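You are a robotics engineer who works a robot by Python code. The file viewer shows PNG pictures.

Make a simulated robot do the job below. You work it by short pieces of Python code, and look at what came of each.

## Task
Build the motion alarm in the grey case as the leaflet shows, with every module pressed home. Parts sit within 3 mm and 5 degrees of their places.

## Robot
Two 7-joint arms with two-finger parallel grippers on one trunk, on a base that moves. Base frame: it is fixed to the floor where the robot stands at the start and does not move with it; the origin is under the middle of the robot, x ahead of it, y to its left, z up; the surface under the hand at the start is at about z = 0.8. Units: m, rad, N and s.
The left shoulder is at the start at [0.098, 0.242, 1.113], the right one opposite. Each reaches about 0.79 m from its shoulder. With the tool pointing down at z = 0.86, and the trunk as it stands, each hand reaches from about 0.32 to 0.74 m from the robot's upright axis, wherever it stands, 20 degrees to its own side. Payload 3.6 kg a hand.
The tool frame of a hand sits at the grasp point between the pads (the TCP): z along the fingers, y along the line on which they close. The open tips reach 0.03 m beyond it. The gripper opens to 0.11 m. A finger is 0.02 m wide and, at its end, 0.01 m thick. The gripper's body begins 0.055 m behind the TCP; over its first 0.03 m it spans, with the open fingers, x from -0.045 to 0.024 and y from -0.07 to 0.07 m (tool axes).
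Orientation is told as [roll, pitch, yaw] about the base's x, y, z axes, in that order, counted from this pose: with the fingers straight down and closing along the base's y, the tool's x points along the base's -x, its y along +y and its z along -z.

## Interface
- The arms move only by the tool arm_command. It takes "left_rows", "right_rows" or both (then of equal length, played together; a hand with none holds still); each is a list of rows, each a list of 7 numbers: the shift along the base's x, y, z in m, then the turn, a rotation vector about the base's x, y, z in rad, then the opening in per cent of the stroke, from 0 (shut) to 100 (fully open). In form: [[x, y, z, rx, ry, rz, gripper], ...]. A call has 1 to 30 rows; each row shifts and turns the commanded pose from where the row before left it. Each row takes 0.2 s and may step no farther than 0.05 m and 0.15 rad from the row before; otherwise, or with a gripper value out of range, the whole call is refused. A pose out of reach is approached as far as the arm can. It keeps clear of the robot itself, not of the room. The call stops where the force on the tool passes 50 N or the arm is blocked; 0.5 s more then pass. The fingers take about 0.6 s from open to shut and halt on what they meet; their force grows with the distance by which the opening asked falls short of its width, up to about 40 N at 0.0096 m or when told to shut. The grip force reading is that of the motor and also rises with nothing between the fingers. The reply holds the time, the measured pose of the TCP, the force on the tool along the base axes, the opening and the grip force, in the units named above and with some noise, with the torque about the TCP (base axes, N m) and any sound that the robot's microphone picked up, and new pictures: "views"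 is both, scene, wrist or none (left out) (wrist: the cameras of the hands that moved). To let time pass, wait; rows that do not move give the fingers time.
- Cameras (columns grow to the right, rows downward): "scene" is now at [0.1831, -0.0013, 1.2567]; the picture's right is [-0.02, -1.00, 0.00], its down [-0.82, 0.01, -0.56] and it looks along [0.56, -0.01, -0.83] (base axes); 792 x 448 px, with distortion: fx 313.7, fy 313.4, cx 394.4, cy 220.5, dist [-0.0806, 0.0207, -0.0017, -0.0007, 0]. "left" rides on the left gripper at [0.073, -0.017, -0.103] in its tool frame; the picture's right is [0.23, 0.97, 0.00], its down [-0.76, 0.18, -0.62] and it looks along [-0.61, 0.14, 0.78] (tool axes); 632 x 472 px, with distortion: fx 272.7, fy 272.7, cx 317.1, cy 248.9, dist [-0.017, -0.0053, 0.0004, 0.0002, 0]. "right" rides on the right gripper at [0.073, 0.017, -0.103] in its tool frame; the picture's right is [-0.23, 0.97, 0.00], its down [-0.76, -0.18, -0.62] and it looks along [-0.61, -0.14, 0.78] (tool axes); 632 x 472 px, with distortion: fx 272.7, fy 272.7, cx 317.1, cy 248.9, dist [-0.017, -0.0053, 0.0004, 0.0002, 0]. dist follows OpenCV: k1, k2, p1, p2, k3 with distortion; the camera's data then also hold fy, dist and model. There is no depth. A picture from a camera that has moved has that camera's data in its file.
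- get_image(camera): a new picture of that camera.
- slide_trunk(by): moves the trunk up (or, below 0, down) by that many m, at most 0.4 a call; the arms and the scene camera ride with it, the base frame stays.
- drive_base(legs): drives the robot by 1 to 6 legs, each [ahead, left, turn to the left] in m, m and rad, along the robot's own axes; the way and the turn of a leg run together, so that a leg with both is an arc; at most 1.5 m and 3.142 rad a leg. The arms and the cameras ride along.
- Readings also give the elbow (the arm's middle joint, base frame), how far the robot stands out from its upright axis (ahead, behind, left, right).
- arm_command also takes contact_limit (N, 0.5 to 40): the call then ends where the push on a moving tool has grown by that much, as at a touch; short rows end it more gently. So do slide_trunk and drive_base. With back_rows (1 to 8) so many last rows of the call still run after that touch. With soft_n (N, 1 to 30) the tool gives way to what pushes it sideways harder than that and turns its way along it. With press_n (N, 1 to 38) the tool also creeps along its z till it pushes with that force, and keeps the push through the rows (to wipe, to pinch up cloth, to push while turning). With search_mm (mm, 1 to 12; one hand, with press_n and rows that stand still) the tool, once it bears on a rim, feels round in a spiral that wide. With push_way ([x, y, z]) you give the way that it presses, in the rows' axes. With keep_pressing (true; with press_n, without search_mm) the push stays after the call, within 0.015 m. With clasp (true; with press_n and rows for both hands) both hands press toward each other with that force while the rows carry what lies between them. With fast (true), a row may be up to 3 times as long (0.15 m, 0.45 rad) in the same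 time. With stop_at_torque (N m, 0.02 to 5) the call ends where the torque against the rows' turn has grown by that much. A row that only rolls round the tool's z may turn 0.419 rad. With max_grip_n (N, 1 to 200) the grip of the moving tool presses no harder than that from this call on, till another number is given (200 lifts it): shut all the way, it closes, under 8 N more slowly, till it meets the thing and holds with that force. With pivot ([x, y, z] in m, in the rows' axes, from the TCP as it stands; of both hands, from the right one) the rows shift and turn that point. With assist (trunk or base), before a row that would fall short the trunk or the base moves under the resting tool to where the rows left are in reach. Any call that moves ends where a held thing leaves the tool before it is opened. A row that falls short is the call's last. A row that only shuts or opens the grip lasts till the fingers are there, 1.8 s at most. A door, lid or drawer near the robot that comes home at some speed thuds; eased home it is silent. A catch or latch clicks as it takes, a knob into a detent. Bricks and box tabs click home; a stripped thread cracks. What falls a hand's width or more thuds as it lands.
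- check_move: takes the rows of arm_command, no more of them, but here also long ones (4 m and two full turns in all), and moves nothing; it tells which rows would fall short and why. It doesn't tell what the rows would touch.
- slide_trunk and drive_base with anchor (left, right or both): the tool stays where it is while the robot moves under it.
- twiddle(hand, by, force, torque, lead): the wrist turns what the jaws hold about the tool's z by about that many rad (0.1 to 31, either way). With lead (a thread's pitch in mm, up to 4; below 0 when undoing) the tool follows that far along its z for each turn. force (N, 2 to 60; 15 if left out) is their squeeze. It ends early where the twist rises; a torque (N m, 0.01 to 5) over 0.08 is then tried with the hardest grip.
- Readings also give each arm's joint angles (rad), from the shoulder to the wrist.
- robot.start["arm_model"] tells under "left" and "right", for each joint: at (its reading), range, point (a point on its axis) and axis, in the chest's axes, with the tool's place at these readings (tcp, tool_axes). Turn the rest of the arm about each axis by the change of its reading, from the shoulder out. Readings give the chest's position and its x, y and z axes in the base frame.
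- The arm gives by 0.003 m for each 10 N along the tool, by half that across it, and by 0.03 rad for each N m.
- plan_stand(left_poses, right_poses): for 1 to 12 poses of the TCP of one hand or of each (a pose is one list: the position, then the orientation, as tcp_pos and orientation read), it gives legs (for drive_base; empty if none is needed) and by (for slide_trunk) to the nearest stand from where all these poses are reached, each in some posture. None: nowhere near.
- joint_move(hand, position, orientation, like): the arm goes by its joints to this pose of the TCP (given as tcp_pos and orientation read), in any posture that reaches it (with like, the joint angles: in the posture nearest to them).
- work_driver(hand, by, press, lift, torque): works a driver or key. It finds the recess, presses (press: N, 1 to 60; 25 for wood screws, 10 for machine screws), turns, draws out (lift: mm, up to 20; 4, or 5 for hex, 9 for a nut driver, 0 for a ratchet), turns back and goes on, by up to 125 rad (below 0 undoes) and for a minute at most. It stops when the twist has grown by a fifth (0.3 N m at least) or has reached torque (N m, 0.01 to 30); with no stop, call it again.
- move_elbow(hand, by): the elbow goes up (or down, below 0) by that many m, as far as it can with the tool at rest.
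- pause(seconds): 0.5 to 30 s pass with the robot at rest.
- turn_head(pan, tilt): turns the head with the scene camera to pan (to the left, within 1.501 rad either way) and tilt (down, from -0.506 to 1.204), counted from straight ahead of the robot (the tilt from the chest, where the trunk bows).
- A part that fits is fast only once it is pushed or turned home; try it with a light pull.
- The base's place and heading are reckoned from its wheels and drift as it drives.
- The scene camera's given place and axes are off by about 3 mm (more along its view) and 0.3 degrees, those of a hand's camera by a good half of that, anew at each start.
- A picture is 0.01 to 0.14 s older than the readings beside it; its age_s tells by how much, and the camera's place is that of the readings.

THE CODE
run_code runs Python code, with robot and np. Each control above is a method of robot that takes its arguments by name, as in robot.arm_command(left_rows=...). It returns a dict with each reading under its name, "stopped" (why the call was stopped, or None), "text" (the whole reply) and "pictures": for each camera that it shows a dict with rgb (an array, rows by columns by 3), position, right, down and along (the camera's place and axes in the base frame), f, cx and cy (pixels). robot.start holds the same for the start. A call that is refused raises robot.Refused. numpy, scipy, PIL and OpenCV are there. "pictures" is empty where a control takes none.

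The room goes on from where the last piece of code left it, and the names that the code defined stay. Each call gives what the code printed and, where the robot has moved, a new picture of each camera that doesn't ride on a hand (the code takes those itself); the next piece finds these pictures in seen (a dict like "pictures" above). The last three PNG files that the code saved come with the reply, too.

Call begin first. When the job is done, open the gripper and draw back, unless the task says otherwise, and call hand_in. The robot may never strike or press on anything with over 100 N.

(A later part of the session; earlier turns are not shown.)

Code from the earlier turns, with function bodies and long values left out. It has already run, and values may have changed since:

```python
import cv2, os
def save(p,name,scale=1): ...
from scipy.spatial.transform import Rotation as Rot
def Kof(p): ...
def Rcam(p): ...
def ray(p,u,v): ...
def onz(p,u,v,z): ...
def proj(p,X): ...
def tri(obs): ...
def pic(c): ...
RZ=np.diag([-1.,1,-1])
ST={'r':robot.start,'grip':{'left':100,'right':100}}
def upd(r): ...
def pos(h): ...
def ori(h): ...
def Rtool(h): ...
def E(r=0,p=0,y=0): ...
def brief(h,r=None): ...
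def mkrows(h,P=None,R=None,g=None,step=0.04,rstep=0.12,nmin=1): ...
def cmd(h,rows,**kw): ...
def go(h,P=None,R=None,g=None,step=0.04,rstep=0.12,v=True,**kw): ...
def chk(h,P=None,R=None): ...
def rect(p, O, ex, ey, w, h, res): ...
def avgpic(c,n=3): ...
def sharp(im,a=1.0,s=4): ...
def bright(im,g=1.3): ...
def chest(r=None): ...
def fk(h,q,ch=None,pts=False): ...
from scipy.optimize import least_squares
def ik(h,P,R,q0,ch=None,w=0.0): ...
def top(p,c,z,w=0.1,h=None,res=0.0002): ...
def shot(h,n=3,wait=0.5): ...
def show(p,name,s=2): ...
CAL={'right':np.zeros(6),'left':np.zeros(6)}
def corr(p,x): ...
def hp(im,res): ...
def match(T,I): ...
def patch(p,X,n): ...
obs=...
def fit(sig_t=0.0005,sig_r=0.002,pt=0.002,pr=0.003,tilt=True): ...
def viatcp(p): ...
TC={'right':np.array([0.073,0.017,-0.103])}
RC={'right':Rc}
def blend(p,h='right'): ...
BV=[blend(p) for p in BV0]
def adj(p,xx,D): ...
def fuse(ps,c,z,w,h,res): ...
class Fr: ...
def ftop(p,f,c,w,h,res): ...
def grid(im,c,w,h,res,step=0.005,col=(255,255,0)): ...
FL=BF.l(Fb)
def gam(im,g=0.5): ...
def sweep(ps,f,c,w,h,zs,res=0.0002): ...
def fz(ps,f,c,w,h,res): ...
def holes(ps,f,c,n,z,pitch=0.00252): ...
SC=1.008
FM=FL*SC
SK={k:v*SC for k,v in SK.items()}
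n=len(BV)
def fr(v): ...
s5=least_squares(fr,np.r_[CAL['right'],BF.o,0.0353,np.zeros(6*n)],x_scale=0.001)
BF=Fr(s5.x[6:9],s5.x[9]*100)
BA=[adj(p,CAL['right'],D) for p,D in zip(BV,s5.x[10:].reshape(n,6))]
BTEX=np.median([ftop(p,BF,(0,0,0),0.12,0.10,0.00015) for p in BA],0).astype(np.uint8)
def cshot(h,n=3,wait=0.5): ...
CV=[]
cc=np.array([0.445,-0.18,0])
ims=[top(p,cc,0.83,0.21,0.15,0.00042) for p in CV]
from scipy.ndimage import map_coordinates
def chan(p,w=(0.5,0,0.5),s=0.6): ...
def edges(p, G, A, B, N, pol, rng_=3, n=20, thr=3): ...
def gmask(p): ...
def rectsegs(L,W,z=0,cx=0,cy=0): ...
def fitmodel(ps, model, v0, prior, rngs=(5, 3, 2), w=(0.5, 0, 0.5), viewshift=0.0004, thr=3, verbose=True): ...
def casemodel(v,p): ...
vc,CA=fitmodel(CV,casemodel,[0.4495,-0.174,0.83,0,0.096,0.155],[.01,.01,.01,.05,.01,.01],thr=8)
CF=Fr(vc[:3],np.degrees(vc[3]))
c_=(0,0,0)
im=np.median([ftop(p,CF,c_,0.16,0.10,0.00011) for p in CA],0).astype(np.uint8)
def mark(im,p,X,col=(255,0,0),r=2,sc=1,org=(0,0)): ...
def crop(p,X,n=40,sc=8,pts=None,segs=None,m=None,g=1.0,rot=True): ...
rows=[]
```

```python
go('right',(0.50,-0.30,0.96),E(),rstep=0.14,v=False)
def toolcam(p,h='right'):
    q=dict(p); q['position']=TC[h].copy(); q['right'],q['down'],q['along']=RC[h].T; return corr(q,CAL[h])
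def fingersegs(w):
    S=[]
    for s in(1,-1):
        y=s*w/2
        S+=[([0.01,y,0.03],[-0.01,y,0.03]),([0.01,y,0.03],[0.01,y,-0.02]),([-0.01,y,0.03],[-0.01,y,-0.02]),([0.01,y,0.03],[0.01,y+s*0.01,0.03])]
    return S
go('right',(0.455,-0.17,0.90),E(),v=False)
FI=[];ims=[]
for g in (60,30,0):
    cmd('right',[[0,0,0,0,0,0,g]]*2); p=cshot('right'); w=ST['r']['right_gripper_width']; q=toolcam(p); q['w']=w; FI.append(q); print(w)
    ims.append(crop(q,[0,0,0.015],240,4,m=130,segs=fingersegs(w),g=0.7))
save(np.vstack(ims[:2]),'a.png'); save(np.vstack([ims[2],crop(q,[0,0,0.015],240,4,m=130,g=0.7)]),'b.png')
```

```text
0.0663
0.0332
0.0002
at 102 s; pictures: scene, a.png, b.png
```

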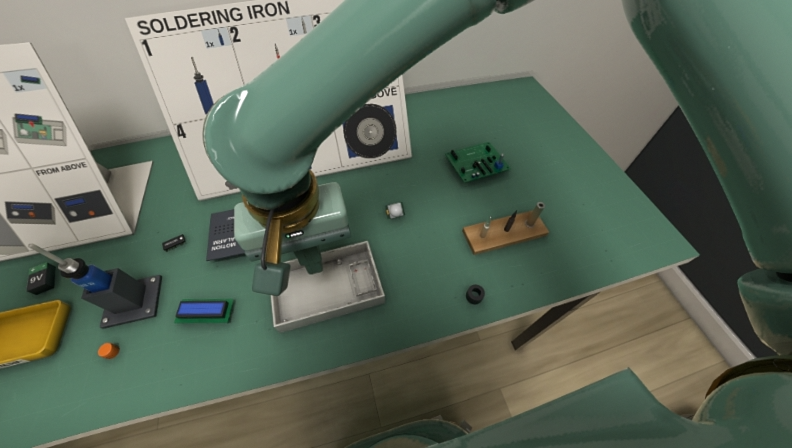

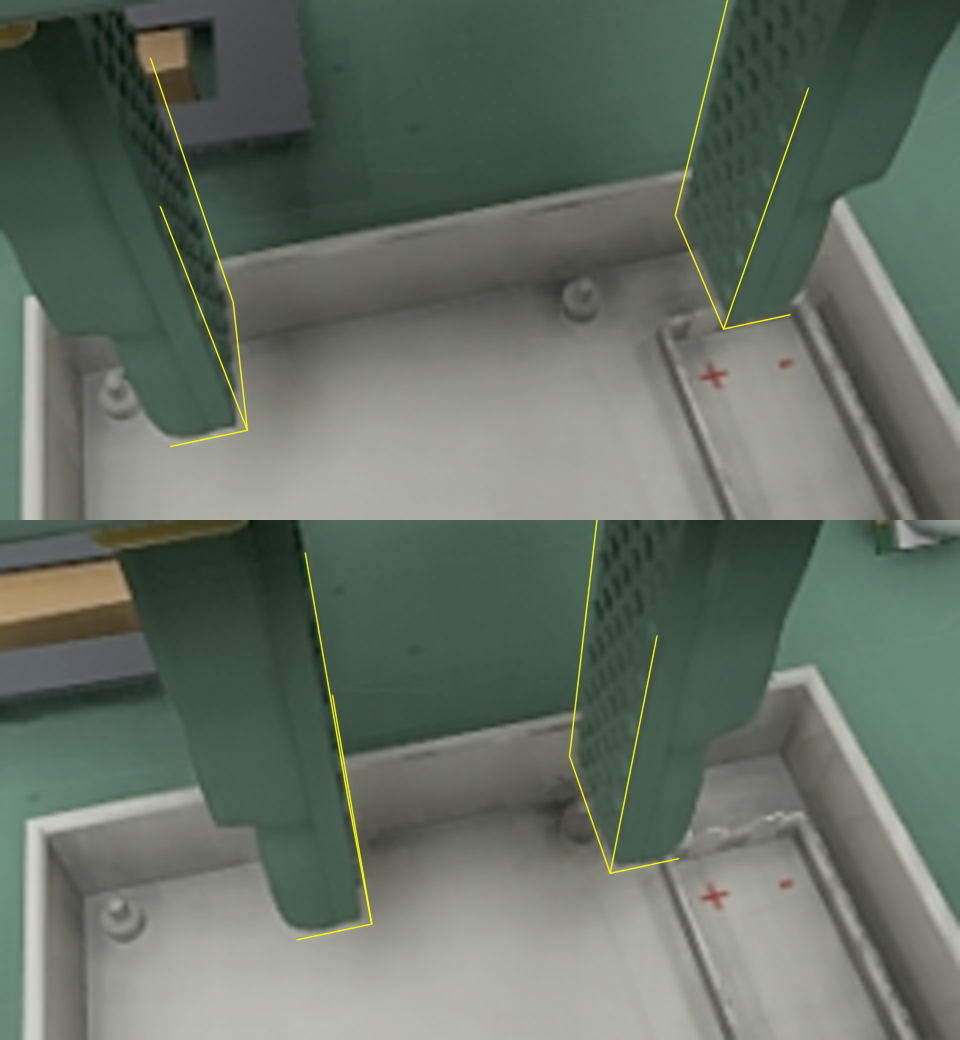

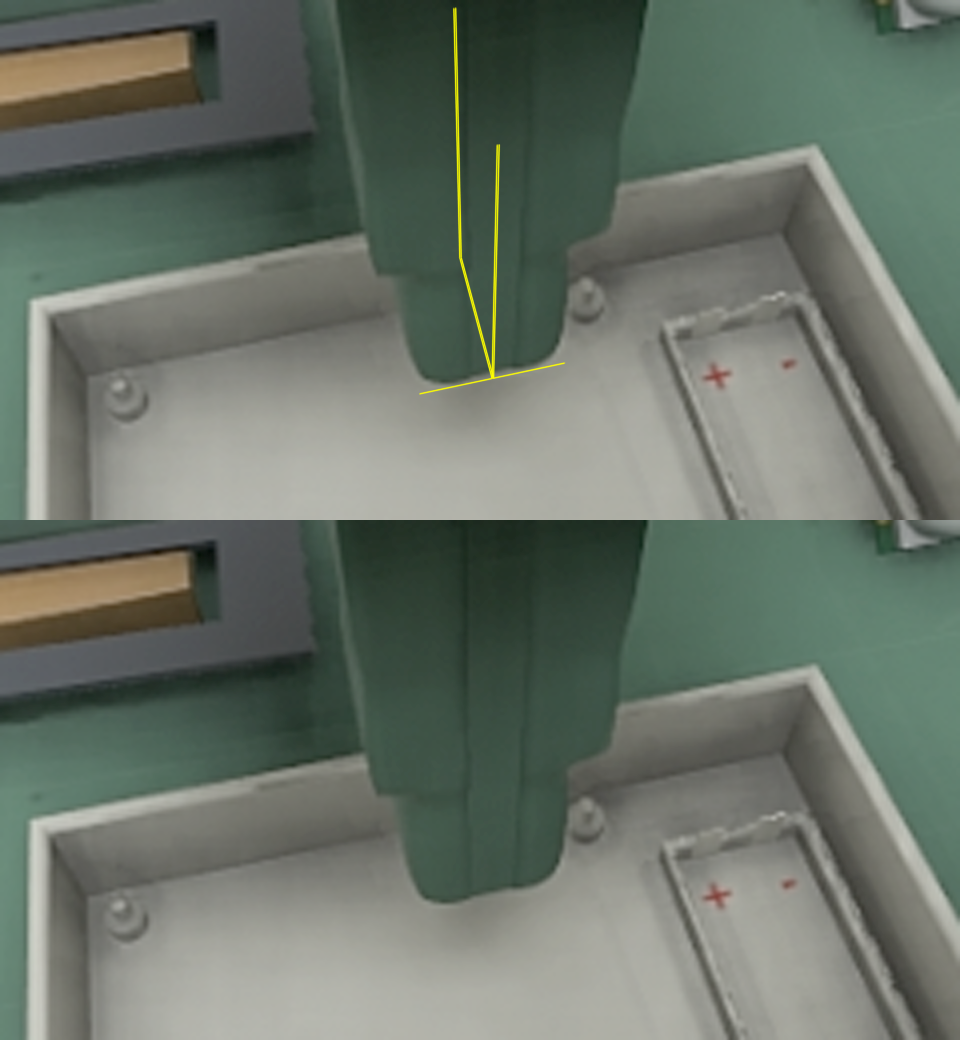

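```python
def rel(h,d=(0,0,0),rv=(0,0,0),g=None,n=None,step=0.02,still=0,v=True,**kw):
    d=np.array(d,float);rv=np.array(rv,float); g=ST['grip'][h] if g is None else g
    n=n or int(max(1,np.ceil(np.linalg.norm(d)/step),np.ceil(np.linalg.norm(rv)/0.12)))
    r=cmd(h,[[*map(float,d/n),*map(float,rv/n),float(g)]]*n+[[0,0,0,0,0,0,float(g)]]*still,**kw)
    if v: brief(h)
    return r
def fine(h,P,R,it=2,g=None,**kw):
    go(h,P,R,g,v=False,**kw); upd(robot.pause(seconds=0.5))
    for i in range(it):
        d=np.array(P)-pos(h); rv=(R*ori(h).inv()).as_rotvec()
        if np.linalg.norm(d)<0.0008 and np.linalg.norm(rv)<0.004: break
        rel(h,d,rv,still=2,v=False)
    brief(h)
BTEXP={'rgb':BTEX}
def btpatch(X,n):
    res=0.00015; u=(0.06-X[1])/res; v=(0.05-X[0])/res
    return hp(cv2.getRectSubPix(BTEX,(n,n),(u-0.5,v-0.5)),res)
def locboard(ps,f,dof=4,idx=None,rg=(130,70),thr=0.7,verbose=True,pr=0.02):
    res=0.00015; idx=range(len(FM)) if idx is None else idx
    for n in rg:
        ob=[]
        for p in ps:
            o=[]
            for i in idx:
                X=FM[i]; uv=proj(p,f.w(X))[0]
                if not(8<uv[0]<624 and 8<uv[1]<464): continue
                du,dv,s=match(btpatch(X,50),hp(ftop(p,f,X,n*res,n*res,res),res))
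                if s>thr: o.append((i,*proj(p,f.w(X+[-dv*res,-du*res,0]))[0]))
            ob.append(np.array(o).reshape(-1,3))
        def mk(v): return Fr(f.o+v[:3],R=Rot.from_rotvec([v[4],v[5],v[3]] if dof==6 else [0,0,v[3]]).as_matrix()@f.R)
        def fr(v): return np.concatenate([(proj(p,mk(v).w(FM[o[:,0].astype(int)]))-o[:,1:]).ravel() for p,o in zip(ps,ob) if len(o)]+[v[:3]/0.02*0.2,v[3:]/pr*0.2])
        s=least_squares(fr,np.zeros(dof),x_scale=0.001,loss='cauchy',f_scale=0.5); f=mk(s.x)
    if verbose: print('board',f,[o[:,0].astype(int).tolist() for o in ob],'med',np.median(np.abs(s.fun[:-dof])).round(3))
    return f
locboard(BA[:3],BF)
go('right',(0.50,-0.35,0.90),E(),v=False); fine('right',(0.50,-0.35,0.84),E())
rel('right',(0,0,-0.014),n=14,contact_limit=3); upd(robot.pause(seconds=0.5)); brief('right')
rel('right',(0,0,0.1),v=False)
POT=np.array([-0.0289,-0.0300,0])
Rg=E(0,0,3.5); P=BF.w(POT)
go('right',P+[0,0,0.12],Rg,g=18,v=False); fine('right',P+[0,0,0.075],Rg)
p=cshot('right'); f=locboard([p],BF); print(f.l(pos('right'))*1000); show(p,'a.png')
```

```text
board Fr([ 0.6243 -0.5064  0.8159], rpy [0.   0.   3.52]) [[0, 1, 2, 3, 4, 5, 6, 7, 8, 9, 10, 11, 12, 13, 14, 15, 16, 17], [0, 1, 2, 3, 4, 5, 6, 7, 8, 9, 10, 11, 12, 13, 14, 15, 16, 17], [0, 1, 2, 3, 4, 5, 6, 7, 8, 9, 10, 11, 12, 13, 14, 15, 16, 17]] med 0.045
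right t 106.4 pos [ 0.4995 -0.3497  0.8403] rpy [-0.1  0.3 -0.1] F [0.2, 0.4, 0.1] T [0.01, -0.01, 0.03] w 0.0002 gf 28.3 stop None
    ["right joints allow a turn about the tool's z of: [1.396, -4.887]"]
right t 109.3 pos [ 0.5012 -0.351   0.83  ] rpy [-0.1  0.3 -0.1] F [-1.2, -0.9, 2.1] T [-0.03, 0.01, 0.01] w 0.0002 gf 28.1 stop stopped in row 12 (right hand): the force on the tool changed by as much as was asked; the commanded pose now lies on the row's line, as far along as the tool got
    ["right joints allow a turn about the tool's z of: [1.396, -4.887]", "stopped in row 12 (right hand): the force on the tool changed by as much as was asked; the commanded pose now lies on the row's line, as far along as the tool got"]
right t 109.8 pos [ 0.5012 -0.351   0.83  ] rpy [-0.1  0.3 -0.1] F [-2.1, 0.1, 1.3] T [-0.03, 0.03, 0.0] w 0.0002 gf 28.3 stop None
right t 116.3 pos [ 0.5975 -0.5374  0.8911] rpy [-0.3  0.1  3.3] F [0.3, 0.0, 0.0] T [0.0, 0.01, 0.0] w 0.0197 gf 0.0 stop None
    ["right joints allow a turn about the tool's z of: [2.094, -4.189]"]
board Fr([ 0.6245 -0.5062  0.8167], rpy [0.   0.   3.36]) [[0, 2, 5, 7, 8, 9, 13, 14, 15, 16, 17]] med 0.046
[-28.7726 -29.477   74.5016]
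at 117 s; pictures: scene, a.png
```

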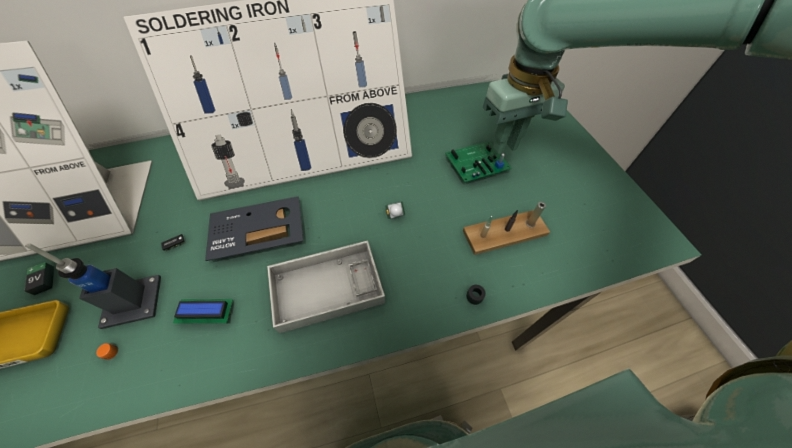

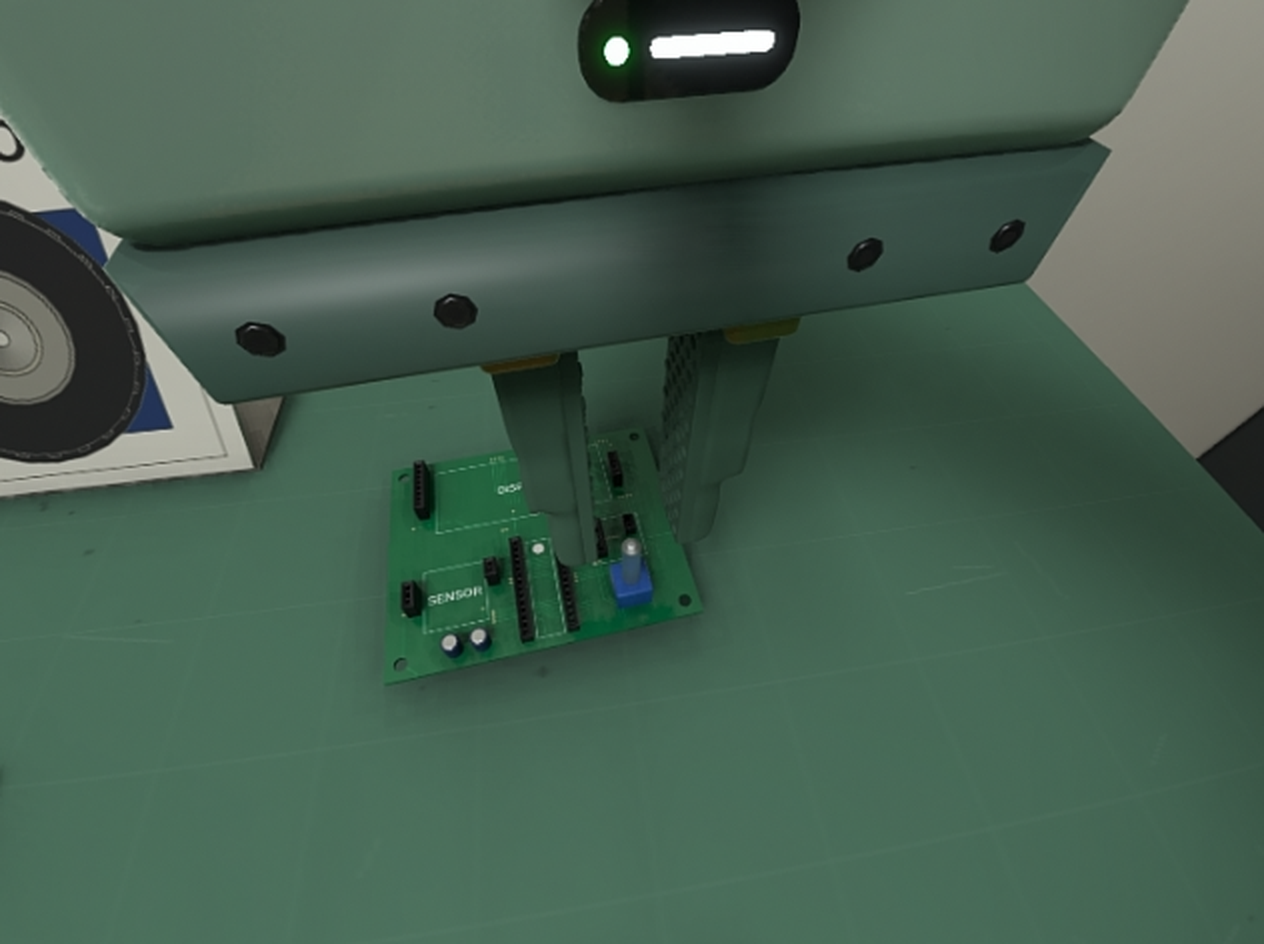

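```python
rel('right',BF.R@np.array([0,-0.0004,-0.0385]),n=6,still=2,contact_limit=4)
p=cshot('right'); f=locboard([p],BF); print(f.l(pos('right'))*1000); save(crop(p,pos('right')+[0,0.015,-0.03],260,5,m=180,g=0.8),'a.png')
```

```text
right t 118.9 pos [ 0.5968 -0.5391  0.8513] rpy [-0.3  0.1  3.4] F [1.1, -0.1, -0.1] T [-0.01, -0.02, 0.01] w 0.0197 gf 0.0 stop None
    ["right joints allow a turn about the tool's z of: [2.094, -4.014]"]
board Fr([ 0.6243 -0.5058  0.8161], rpy [0.   0.   3.54]) [[0, 1, 2, 4, 5, 7, 8, 9, 13, 14, 15, 16, 17]] med 0.06
[-29.4674 -31.5086  35.3876]
at 119 s; pictures: scene, a.png
```

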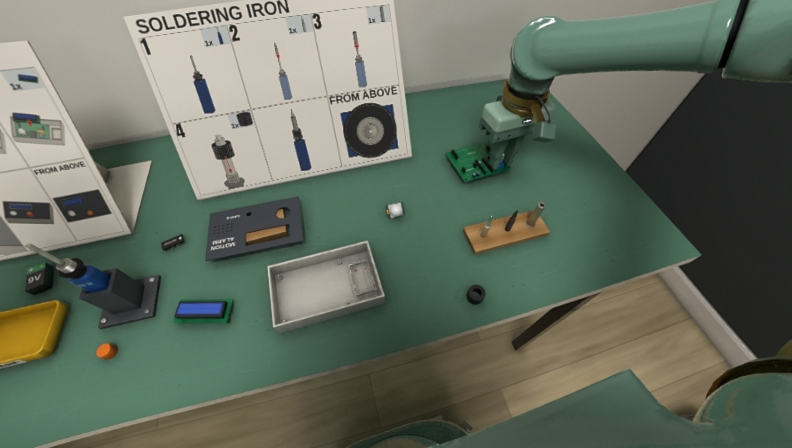

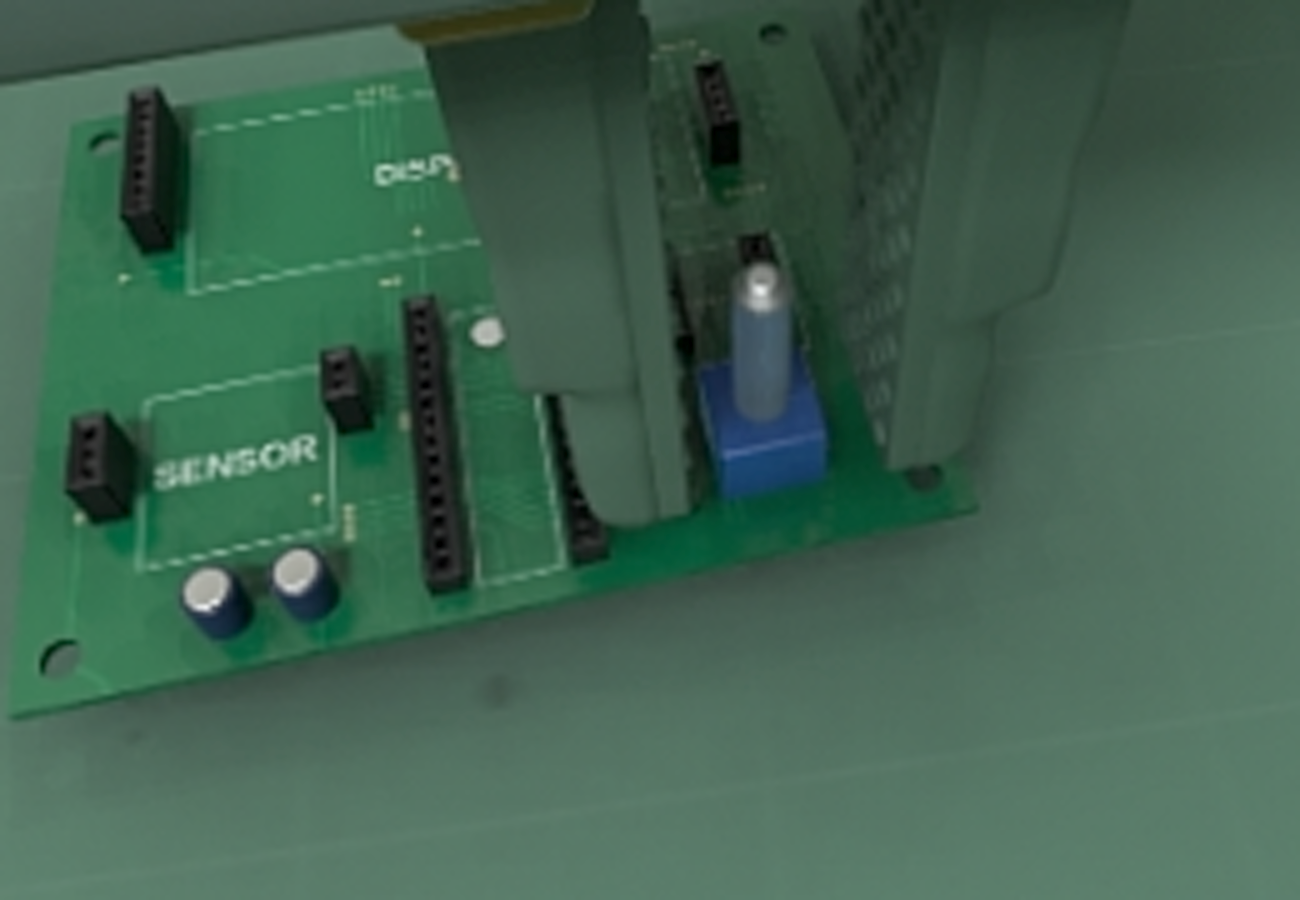

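```python
rel('right',(0.0006,0.0012,0),g=14.5,still=2)
rel('right',(0,0,-0.0032),n=3,still=2,contact_limit=3)
p=cshot('right'); f=locboard([p],BF); print(f.l(pos('right'))*1000)
rel('right',g=0,still=2,max_grip_n=30)
rel('right',(0,0,0.03),n=4,still=1)
p=cshot('right'); f=locboard([p],Fr(BF.o+[0,0,0.03],3.5),dof=6); print(f.l(pos('right'))*1000); save(crop(p,pos('right')+[0,0.015,-0.03],260,5,m=180,g=0.8),'a.png')
```

```text
right t 120.3 pos [ 0.5981 -0.5371  0.8503] rpy [-0.3  0.1  3.4] F [0.0, 0.4, -0.3] T [0.04, -0.03, 0.03] w 0.0161 gf 0.0 stop None
    ["right joints allow a turn about the tool's z of: [2.094, -4.014]"]
right t 121.4 pos [ 0.5979 -0.5396  0.8477] rpy [-0.3  0.1  3.4] F [0.2, -0.1, 0.2] T [-0.03, 0.0, -0.02] w 0.0161 gf 0.1 stop None
    ["right joints allow a turn about the tool's z of: [2.094, -4.014]"]
board Fr([ 0.6236 -0.5073  0.8157], rpy [0.   0.   3.48]) [[0, 1, 2, 3, 5, 7, 8, 9, 13, 14, 15, 16, 17]] med 0.07
[-27.7296 -30.5835  31.9851]
right t 123.1 pos [ 0.5982 -0.5392  0.8479] rpy [-0.3  0.1  3.4] F [-0.8, -0.8, 0.8] T [-0.02, -0.01, -0.02] w 0.0107 gf 26.8 stop None
    ["right joints allow a turn about the tool's z of: [2.094, -4.014]"]
right t 124.3 pos [ 0.5986 -0.5383  0.8789] rpy [-0.3  0.1  3.4] F [0.0, -0.1, -0.1] T [-0.01, 0.0, 0.02] w 0.0107 gf 26.4 stop None
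    ["right joints allow a turn about the tool's z of: [2.094, -4.189]"]
board Fr([ 0.6246 -0.5061  0.8462], rpy [ 0.02 -0.06  3.35]) [[0, 1, 2, 3, 5, 7, 8, 9, 13, 14, 15, 17]] med 0.048
[-27.5894 -30.6119  32.9035]
at 125 s; pictures: scene, a.png
```

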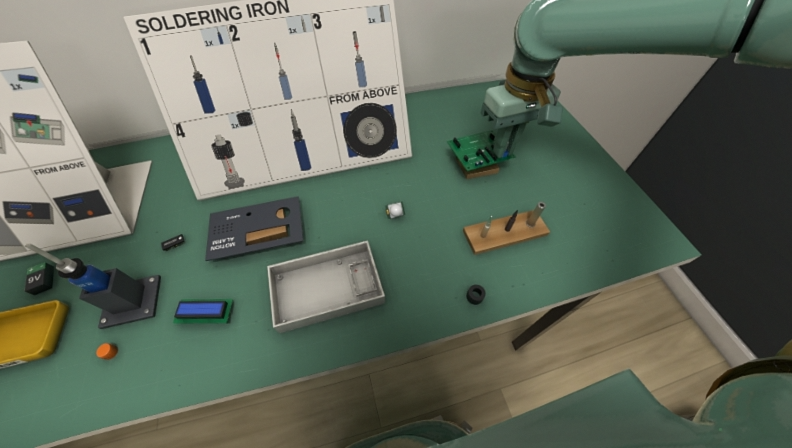

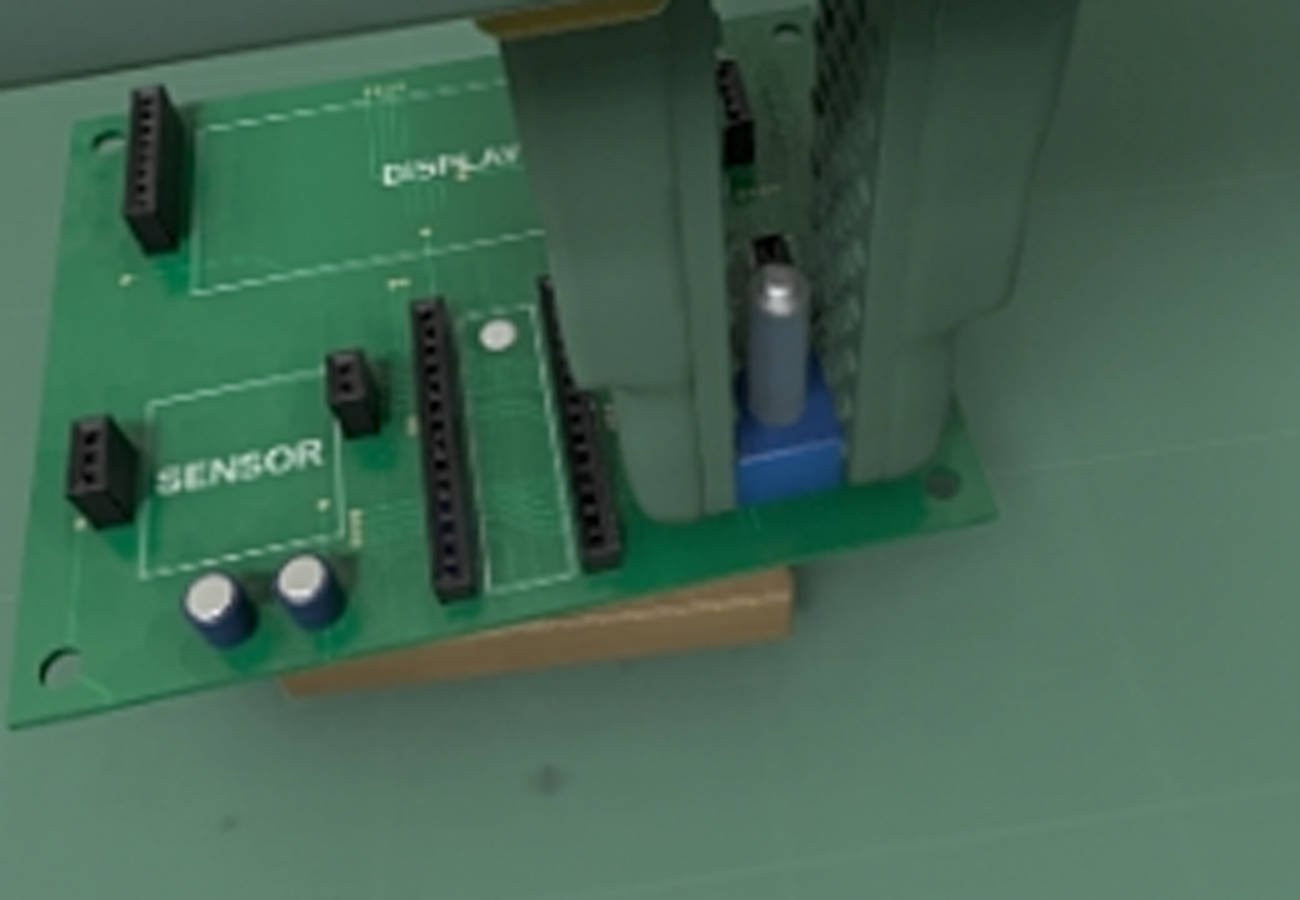

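```python
def intool(f,h='right'): return Fr(Rtool(h).T@(f.o-pos(h)),R=Rtool(h).T@f.R)
def inworld(ft,h='right'): return Fr(pos(h)+Rtool(h)@ft.o,R=Rtool(h)@ft.R)
def tcpfor(ft,f):
    Rt=f.R@ft.R.T; return f.o-Rt@ft.o,Rot.from_matrix(Rt@RZ)
def yawof(f): return np.degrees(np.arctan2(f.R[1,0],f.R[0,0]))
def loccase(ps,f,sides=(0,1,2,3),rngs=(6,3,2),zs=0.003):
    def m(v,p):
        g=Fr(v[:3],np.degrees(v[3])); return [(g.w(a),g.w(b),g.R@n,1) if i in sides else None for i,(a,b,n) in enumerate(rectsegs(0.0957,0.1554))]
    v,_=fitmodel(ps,m,[*f.o,np.radians(yawof(f))],[.01,.01,zs,.05],rngs=rngs,thr=8,viewshift=1e-6 if len(ps)==1 else 0.0004)
    return Fr(v[:3],np.degrees(v[3]))
BT=intool(f)
rel('right',(0,0,0.07),v=False)
P,R=tcpfor(BT,Fr(CF.w([0,0.020,0.008]),yawof(CF)))
go('right',P+[0,0,0.07],R,step=0.03,v=False); fine('right',P,R,step=0.02)
p=cshot('right'); f=locboard([p],inworld(BT),dof=6); cf=loccase([p],CF); print(cf,cf.l(f.o)*1000,yawof(f)-yawof(cf))
save(crop(p,pos('right')+[0,0.015,-0.03],400,3,m=240,g=0.8,segs=[(cf.w(a),cf.w(b)) for a,b,n in rectsegs(0.0957,0.1554)]),'a.png')
```

```text
right t 133.0 pos [ 0.4204 -0.1851  0.8693] rpy [0.  0.1 0.1] F [0.3, -0.4, -0.1] T [0.01, 0.03, 0.0] w 0.0107 gf 26.7 stop None
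    ["right joints allow a turn about the tool's z of: [1.745, -5.934]"]
board Fr([ 0.4483 -0.1546  0.8374], rpy [ 0.27 -0.03  0.05]) [[0, 1, 2, 3, 5, 7, 8, 9, 13, 14, 15, 17]] med 0.059
fit [ 0.4489 -0.1732  0.8307  0.003 ] n 60 med 0.043 shifts [0. 0. 0.]
Fr([ 0.4489 -0.1732  0.8307], rpy [0.   0.   0.17]) [-0.603  18.6288  6.7698] -0.11670958769568981
at 134 s; pictures: scene, a.png
```

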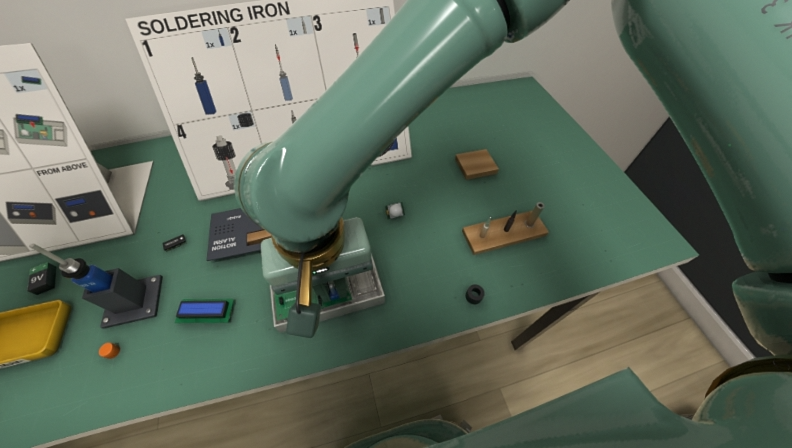

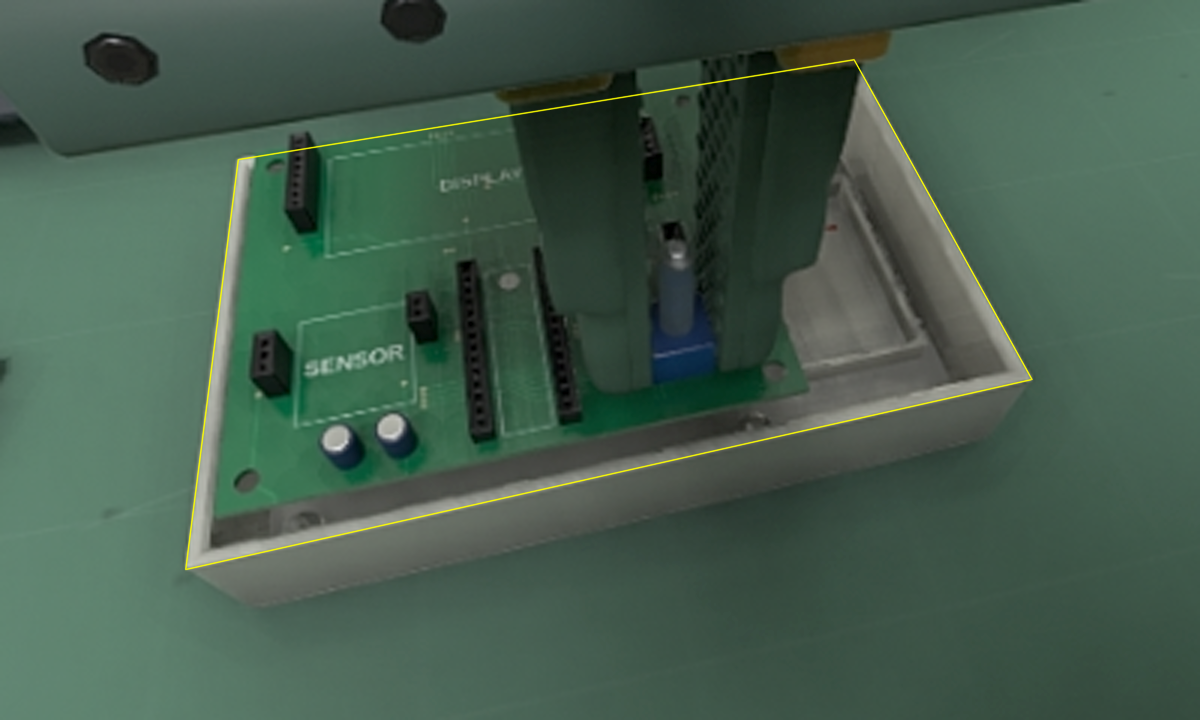

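```python
def boardcheck():
    p=cshot('right'); f=locboard([p],inworld(BT),dof=6,verbose=False); cf=loccase([p],CF,sides=(1,2,3)); d=cf.l(f.o); print('board in case',d*1000,'yaw',yawof(f)-yawof(cf),f)
    return p,f,cf,d
rel('right',(0.0006,0.0014,0),rv=(0,0,0.002),still=1,v=False)
rel('right',(0,0,-0.0205),n=6,still=2,contact_limit=3)
p,f,cf,d=boardcheck()
save(crop(p,pos('right')+[0,0.015,-0.03],400,3,m=240,g=0.8,segs=[(cf.w(a),cf.w(b)) for a,b,n in rectsegs(0.0957,0.1554)]),'a.png')
```

```text
right t 135.9 pos [ 0.4212 -0.1848  0.8479] rpy [-0.2  0.1  0.7] F [0.4, 0.7, -1.0] T [0.02, 0.0, -0.03] w 0.0107 gf 26.3 stop None
    ["right joints allow a turn about the tool's z of: [1.745, -5.76]"]
fit [ 0.45   -0.1742  0.8299  0.0034] n 56 med 0.042 shifts [0. 0. 0.]
board in case [ -1.4365  20.1682 -14.5529] yaw 0.3556828349031432 Fr([ 0.4485 -0.154   0.8154], rpy [ 0.16 -0.01  0.55])
at 136 s; pictures: scene, a.png
```

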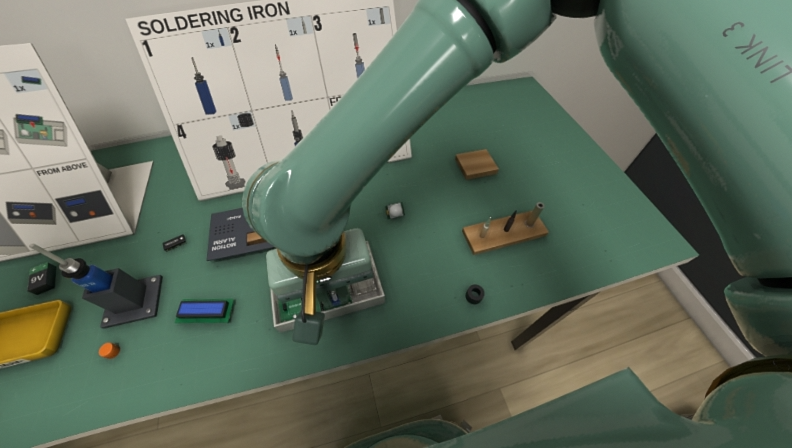

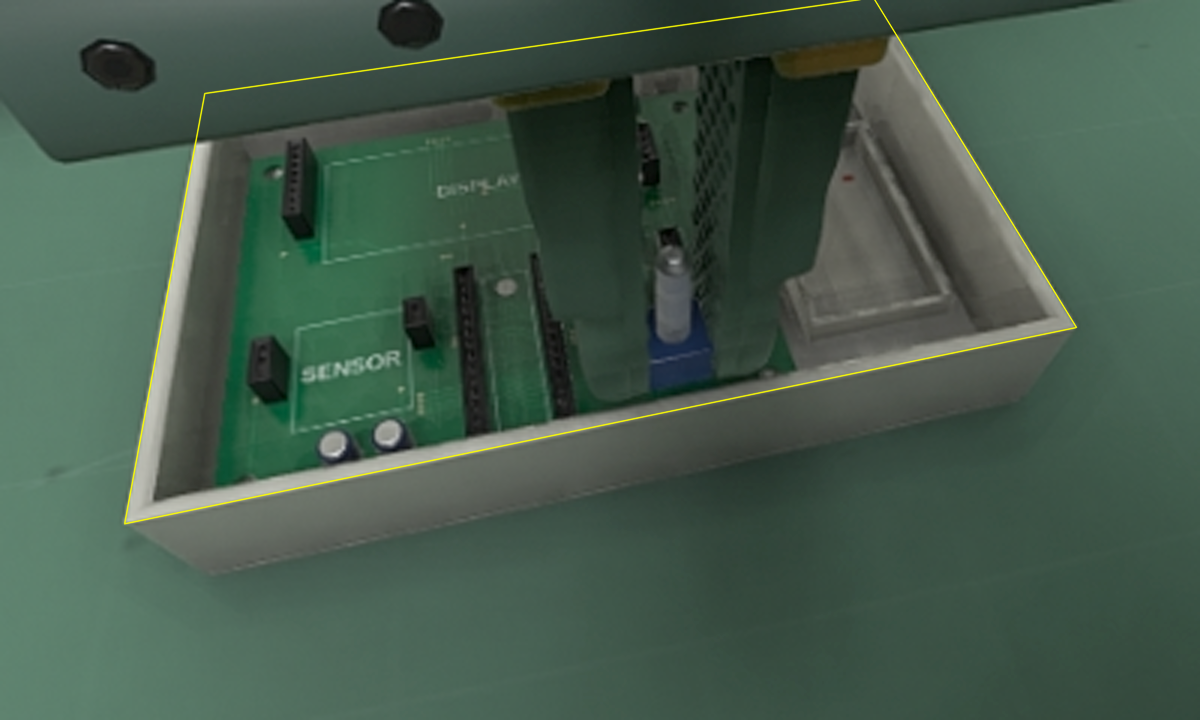

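```python
rel('right',(0.00125,0.0,0),rv=(0,0,-0.006),still=2)
p,f,cf,d=boardcheck()
save(np.hstack([crop(p,f.w([a,b,0]),30,12,g=0.7,pts=cf.w([[a,b+0.02,-0.0175]])) for a,b in [(0.037,0.047),(0.037,-0.047),(-0.037,-0.047)]]),'a.png')
```

```text
right t 137.1 pos [ 0.4213 -0.1854  0.8489] rpy [-0.1  0.2  0.1] F [0.1, 0.4, -0.3] T [-0.02, 0.02, 0.0] w 0.0107 gf 26.8 stop None
    ["right joints allow a turn about the tool's z of: [1.745, -5.76]"]
fit [ 0.4489 -0.1741  0.8302  0.0027] n 57 med 0.042 shifts [0. 0. 0.]
board in case [  0.2991  19.7214 -14.1515] yaw -0.1618855305013842 Fr([ 0.4491 -0.1544  0.816 ], rpy [ 0.16  0.04 -0.01])
at 138 s; pictures: scene, a.png
```

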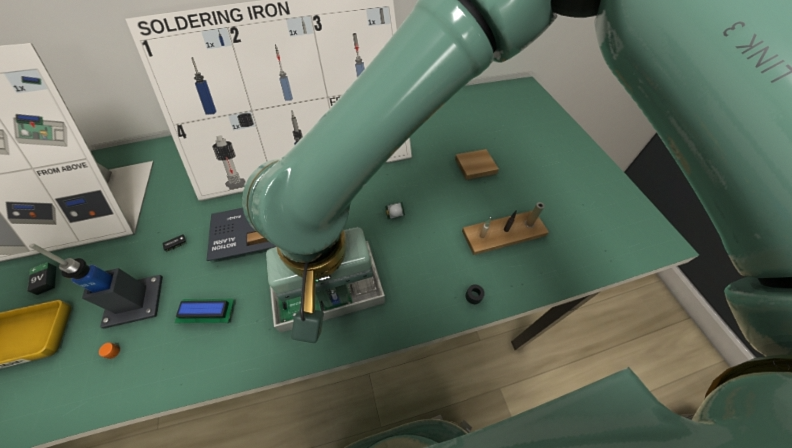

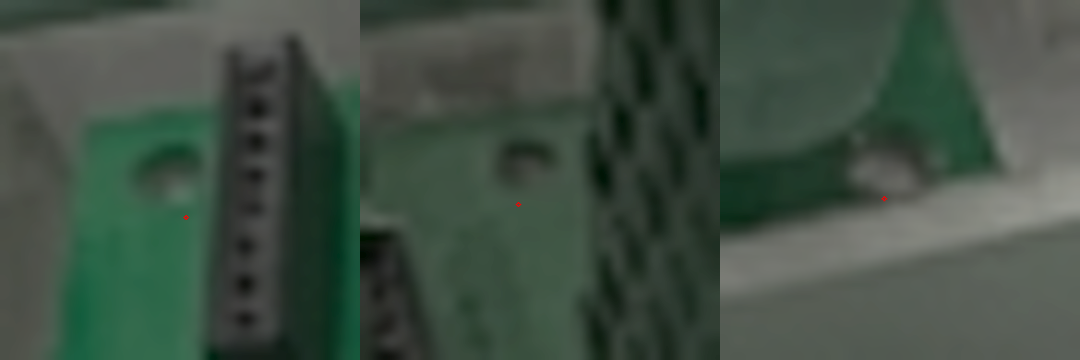

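```python
rel('right',(-0.0002,0.0002,-0.009),n=12,contact_limit=5)
p,f,cf,d=boardcheck(); brief('right')
save(np.hstack([crop(p,f.w([a,b,0]),30,12,g=0.7,pts=cf.w([[a,b+0.02,-0.0175]])) for a,b in [(0.037,0.047),(0.037,-0.047),(-0.037,-0.047)]]),'a.png')
```

```text
right t 140.9 pos [ 0.4229 -0.1843  0.8424] rpy [-0.1  0.2  0.1] F [0.0, 0.6, 1.9] T [-0.01, -0.02, 0.03] w 0.0107 gf 26.7 stop stopped in row 12 (right hand): the force on the tool changed by as much as was asked; the commanded pose now lies on the row's line, as far along as the tool got
    ["right joints allow a turn about the tool's z of: [1.571, -5.411]", "stopped in row 12 (right hand): the force on the tool changed by as much as was asked; the commanded pose now lies on the row's line, as far along as the tool got"]
fit [ 0.4488 -0.1739  0.8304  0.0009] n 54 med 0.038 shifts [0. 0. 0.]
board in case [  0.9148  19.8933 -20.8572] yaw -0.06061218230204219 Fr([ 0.4497 -0.154   0.8095], rpy [ 0.1   0.07 -0.01])
right t 141.4 pos [ 0.4229 -0.1843  0.8424] rpy [-0.1  0.2  0.1] F [0.2, 0.2, 1.2] T [0.0, 0.05, 0.05] w 0.0107 gf 26.4 stop None
at 141 s; pictures: scene, a.png
```

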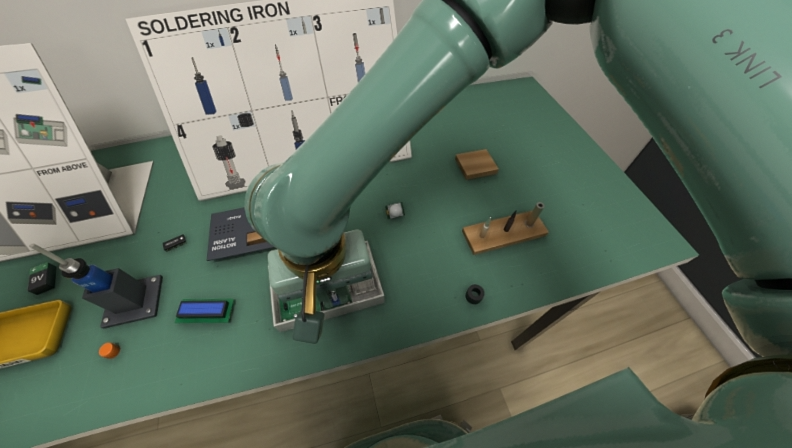

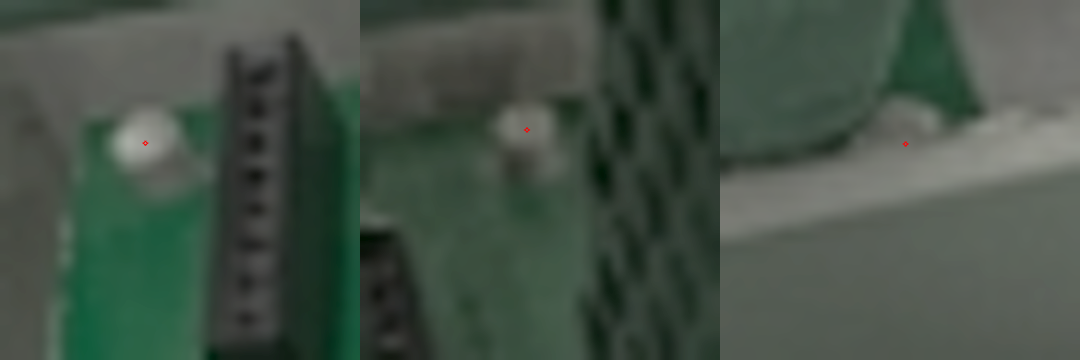

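```python
rel('right',n=6,press_n=10)
rel('right',(0,0,0.0025),still=2)
rel('right',g=15,still=2)
rel('right',(0,0,0.06),n=6)
go('right',CF.w([0.015,0.0,0.07]),E(),g=100,v=False)
p=cshot('right'); CF=loccase([p],CF); BF=locboard([p],Fr(CF.w([0,0.02,-0.021]),0.1),dof=6); print(CF.l(BF.o)*1000)
save(crop(p,CF.o,320,4,m=230,g=0.8),'a.png')
```

```text
right t 142.8 pos [ 0.4227 -0.1843  0.8423] rpy [-0.1  0.1  0.1] F [1.8, -0.3, 9.1] T [-0.04, 0.02, 0.03] w 0.0107 gf 26.0 stop None
    ["right joints allow a turn about the tool's z of: [1.571, -5.411]"]
right t 143.5 pos [ 0.4231 -0.1842  0.8424] rpy [-0.1  0.1  0.1] F [0.0, -1.0, 4.4] T [-0.01, 0.04, 0.03] w 0.0107 gf 25.8 stop None
    ["right joints allow a turn about the tool's z of: [1.571, -5.411]"]
right t 145.5 pos [ 0.4249 -0.1849  0.8418] rpy [-0.1  0.2  0.1] F [0.1, 0.7, -0.1] T [0.01, -0.02, 0.05] w 0.0172 gf 0.0 stop None
    ["right joints allow a turn about the tool's z of: [1.571, -5.411]"]
right t 147.2 pos [ 0.4235 -0.1852  0.9015] rpy [-0.1  0.2  0.1] F [-0.9, 0.0, 0.1] T [0.0, 0.04, 0.01] w 0.0172 gf 0.0 stop None
    ["right joints allow a turn about the tool's z of: [1.745, -5.934]"]
fit [ 0.4502 -0.1723  0.8308  0.0018] n 76 med 0.068 shifts [0. 0. 0.]
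board Fr([ 0.4507 -0.1528  0.8096], rpy [0.24 0.19 0.08]) [[0, 1, 2, 3, 4, 5, 6, 7, 8, 9, 10, 11, 12, 13, 14, 15, 16, 17]] med 0.052
[  0.5273  19.457  -21.147 ]
at 149 s; pictures: scene, a.png
```

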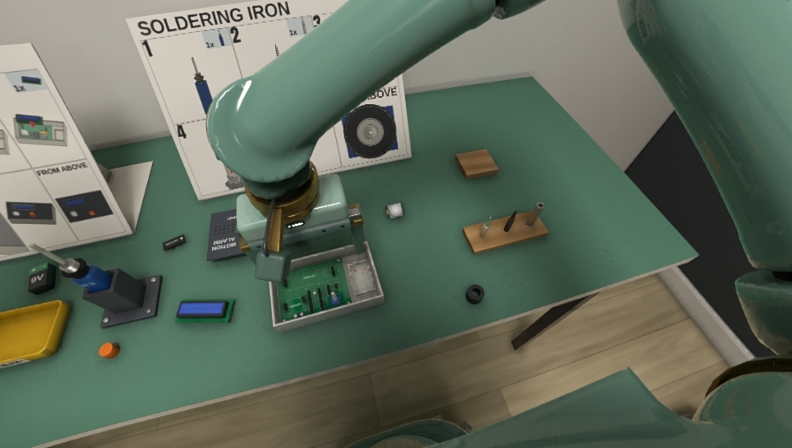

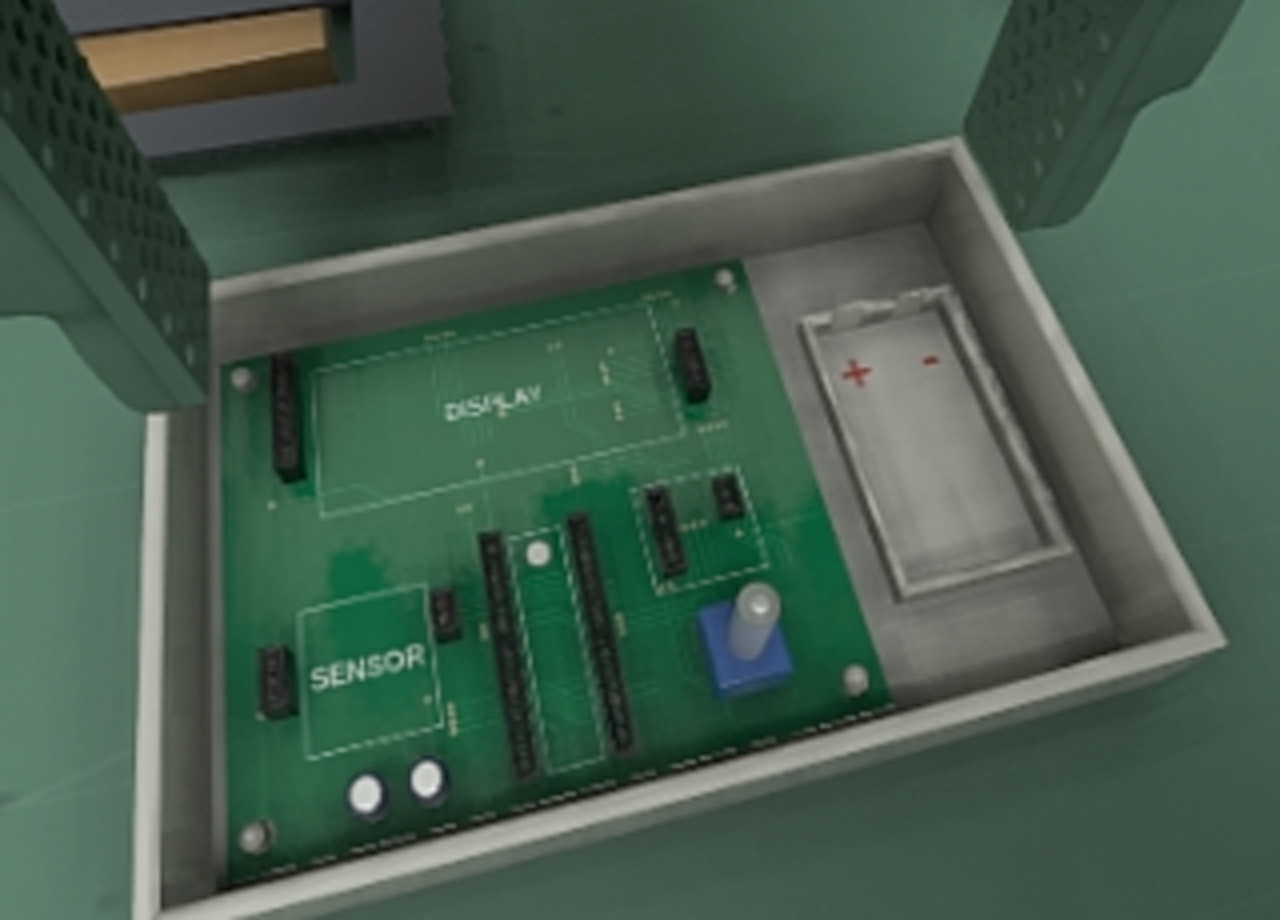

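```python
go('right',(0.45,-0.2,0.98),E(),v=False); go('right',(0.45,-0.48,1.02),E())
print(pos('left'))
go('left',(0.40,-0.02,1.08),E(),v=False)
LV=[]; bc=BF.o*[1,1,0]
for ro,pt,yaw,off,z in [(0,0,0,0.02,0.90),(0,0,0,-0.01,0.95),(0,0,45,0.01,0.905),(0,0,-45,0.01,0.905),(0,0,-90,0.01,0.905),(0,0,-135,0.01,0.905),(0,0,-180,0.01,0.905),(0,-20,-90,0.0,0.905),(0,20,-45,0.0,0.905),(20,0,0,0.02,0.925)]:
    R=E(0,0,yaw)*E(ro,pt,0)
    r=go('left',bc+E(0,0,yaw).apply([off,0,0])+[0,0,z],R,rstep=0.14); LV.append(shot('left'))
ims=[top(p,bc,0.8095,0.12,0.11,0.0004) for p in LV]
save(np.vstack([np.hstack(ims[:5]),np.hstack(ims[5:])]),'b.png')
```

```text
right t 152.0 pos [ 0.4479 -0.4797  1.0173] rpy [ 0.1 -0.1 -0.3] F [-0.3, -0.3, -0.4] T [-0.02, 0.0, 0.04] w 0.1098 gf 0.0 stop None
    ["right joints allow a turn about the tool's z of: [1.571, -5.236]"]
[0.4325 0.1436 1.0802]
left t 155.1 pos [ 0.4678 -0.1521  0.9027] rpy [-0.2  0.  -0.1] F [-0.6, 0.4, -0.2] T [0.0, -0.03, -0.02] w 0.1101 gf 0.0 stop None
    ["left joints allow a turn about the tool's z of: [5.76, -1.745]"]
left t 157.1 pos [ 0.4411 -0.1528  0.9519] rpy [0.2 0.1 0. ] F [0.0, -0.1, 0.2] T [0.0, 0.03, -0.03] w 0.1101 gf 0.0 stop None
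    ["left joints allow a turn about the tool's z of: [5.934, -1.745]"]
left t 159.3 pos [ 0.4577 -0.1466  0.9034] rpy [-0.3  0.2 45.2] F [0.0, 0.5, 0.1] T [-0.03, 0.0, 0.03] w 0.1101 gf 0.1 stop None
    ["left joints allow a turn about the tool's z of: [6.283, -1.047]"]
left t 162.6 pos [ 0.4592 -0.163   0.9033] rpy [  0.   0. -45.] F [0.1, -0.8, -0.6] T [-0.01, 0.01, -0.02] w 0.1101 gf 0.0 stop None
    ["left joints allow a turn about the tool's z of: [5.061, -2.618]"]
left t 164.6 pos [ 0.4471 -0.161   0.9059] rpy [  0.1  -0.2 -90.1] F [0.7, 0.1, 0.1] T [0.0, -0.01, 0.0] w 0.1101 gf 0.0 stop None
    ["left joints allow a turn about the tool's z of: [4.189, -3.316]"]
left t 166.8 pos [ 0.4449 -0.16    0.9038] rpy [   0.2   -0.2 -134.9] F [-0.2, -0.4, -0.4] T [0.02, -0.02, 0.01] w 0.1101 gf 0.0 stop None
    ["left joints allow a turn about the tool's z of: [3.491, -4.189]"]
left t 168.9 pos [ 0.4408 -0.1516  0.9059] rpy [  0.1   0.3 179.6] F [1.1, 0.3, 0.3] T [-0.02, -0.01, 0.02] w 0.1101 gf 0.1 stop None
    ["left joints allow a turn about the tool's z of: [2.618, -5.061]"]
left t 172.2 pos [ 0.4518 -0.1552  0.9035] rpy [  0.1 -20.  -89.8] F [0.5, -0.6, -0.4] T [0.02, 0.0, 0.0] w 0.1101 gf 0.1 stop None
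    ["left joints allow a turn about the tool's z of: [4.014, -2.618]"]
left t 174.8 pos [ 0.451  -0.1534  0.9057] rpy [ -0.1  19.8 -44.7] F [0.0, -0.7, -0.6] T [0.04, -0.01, 0.0] w 0.1101 gf 0.0 stop None
    ["left joints allow a turn about the tool's z of: [5.061, -2.269]"]
left t 177.0 pos [ 0.4719 -0.1538  0.9254] rpy [20.2  0.   0.5] F [0.2, -0.1, -0.4] T [-0.02, 0.0, 0.01] w 0.1101 gf 0.0 stop None
    ["left joints allow a turn about the tool's z of: [5.934, -1.571]"]
at 178 s; pictures: scene, b.png
```

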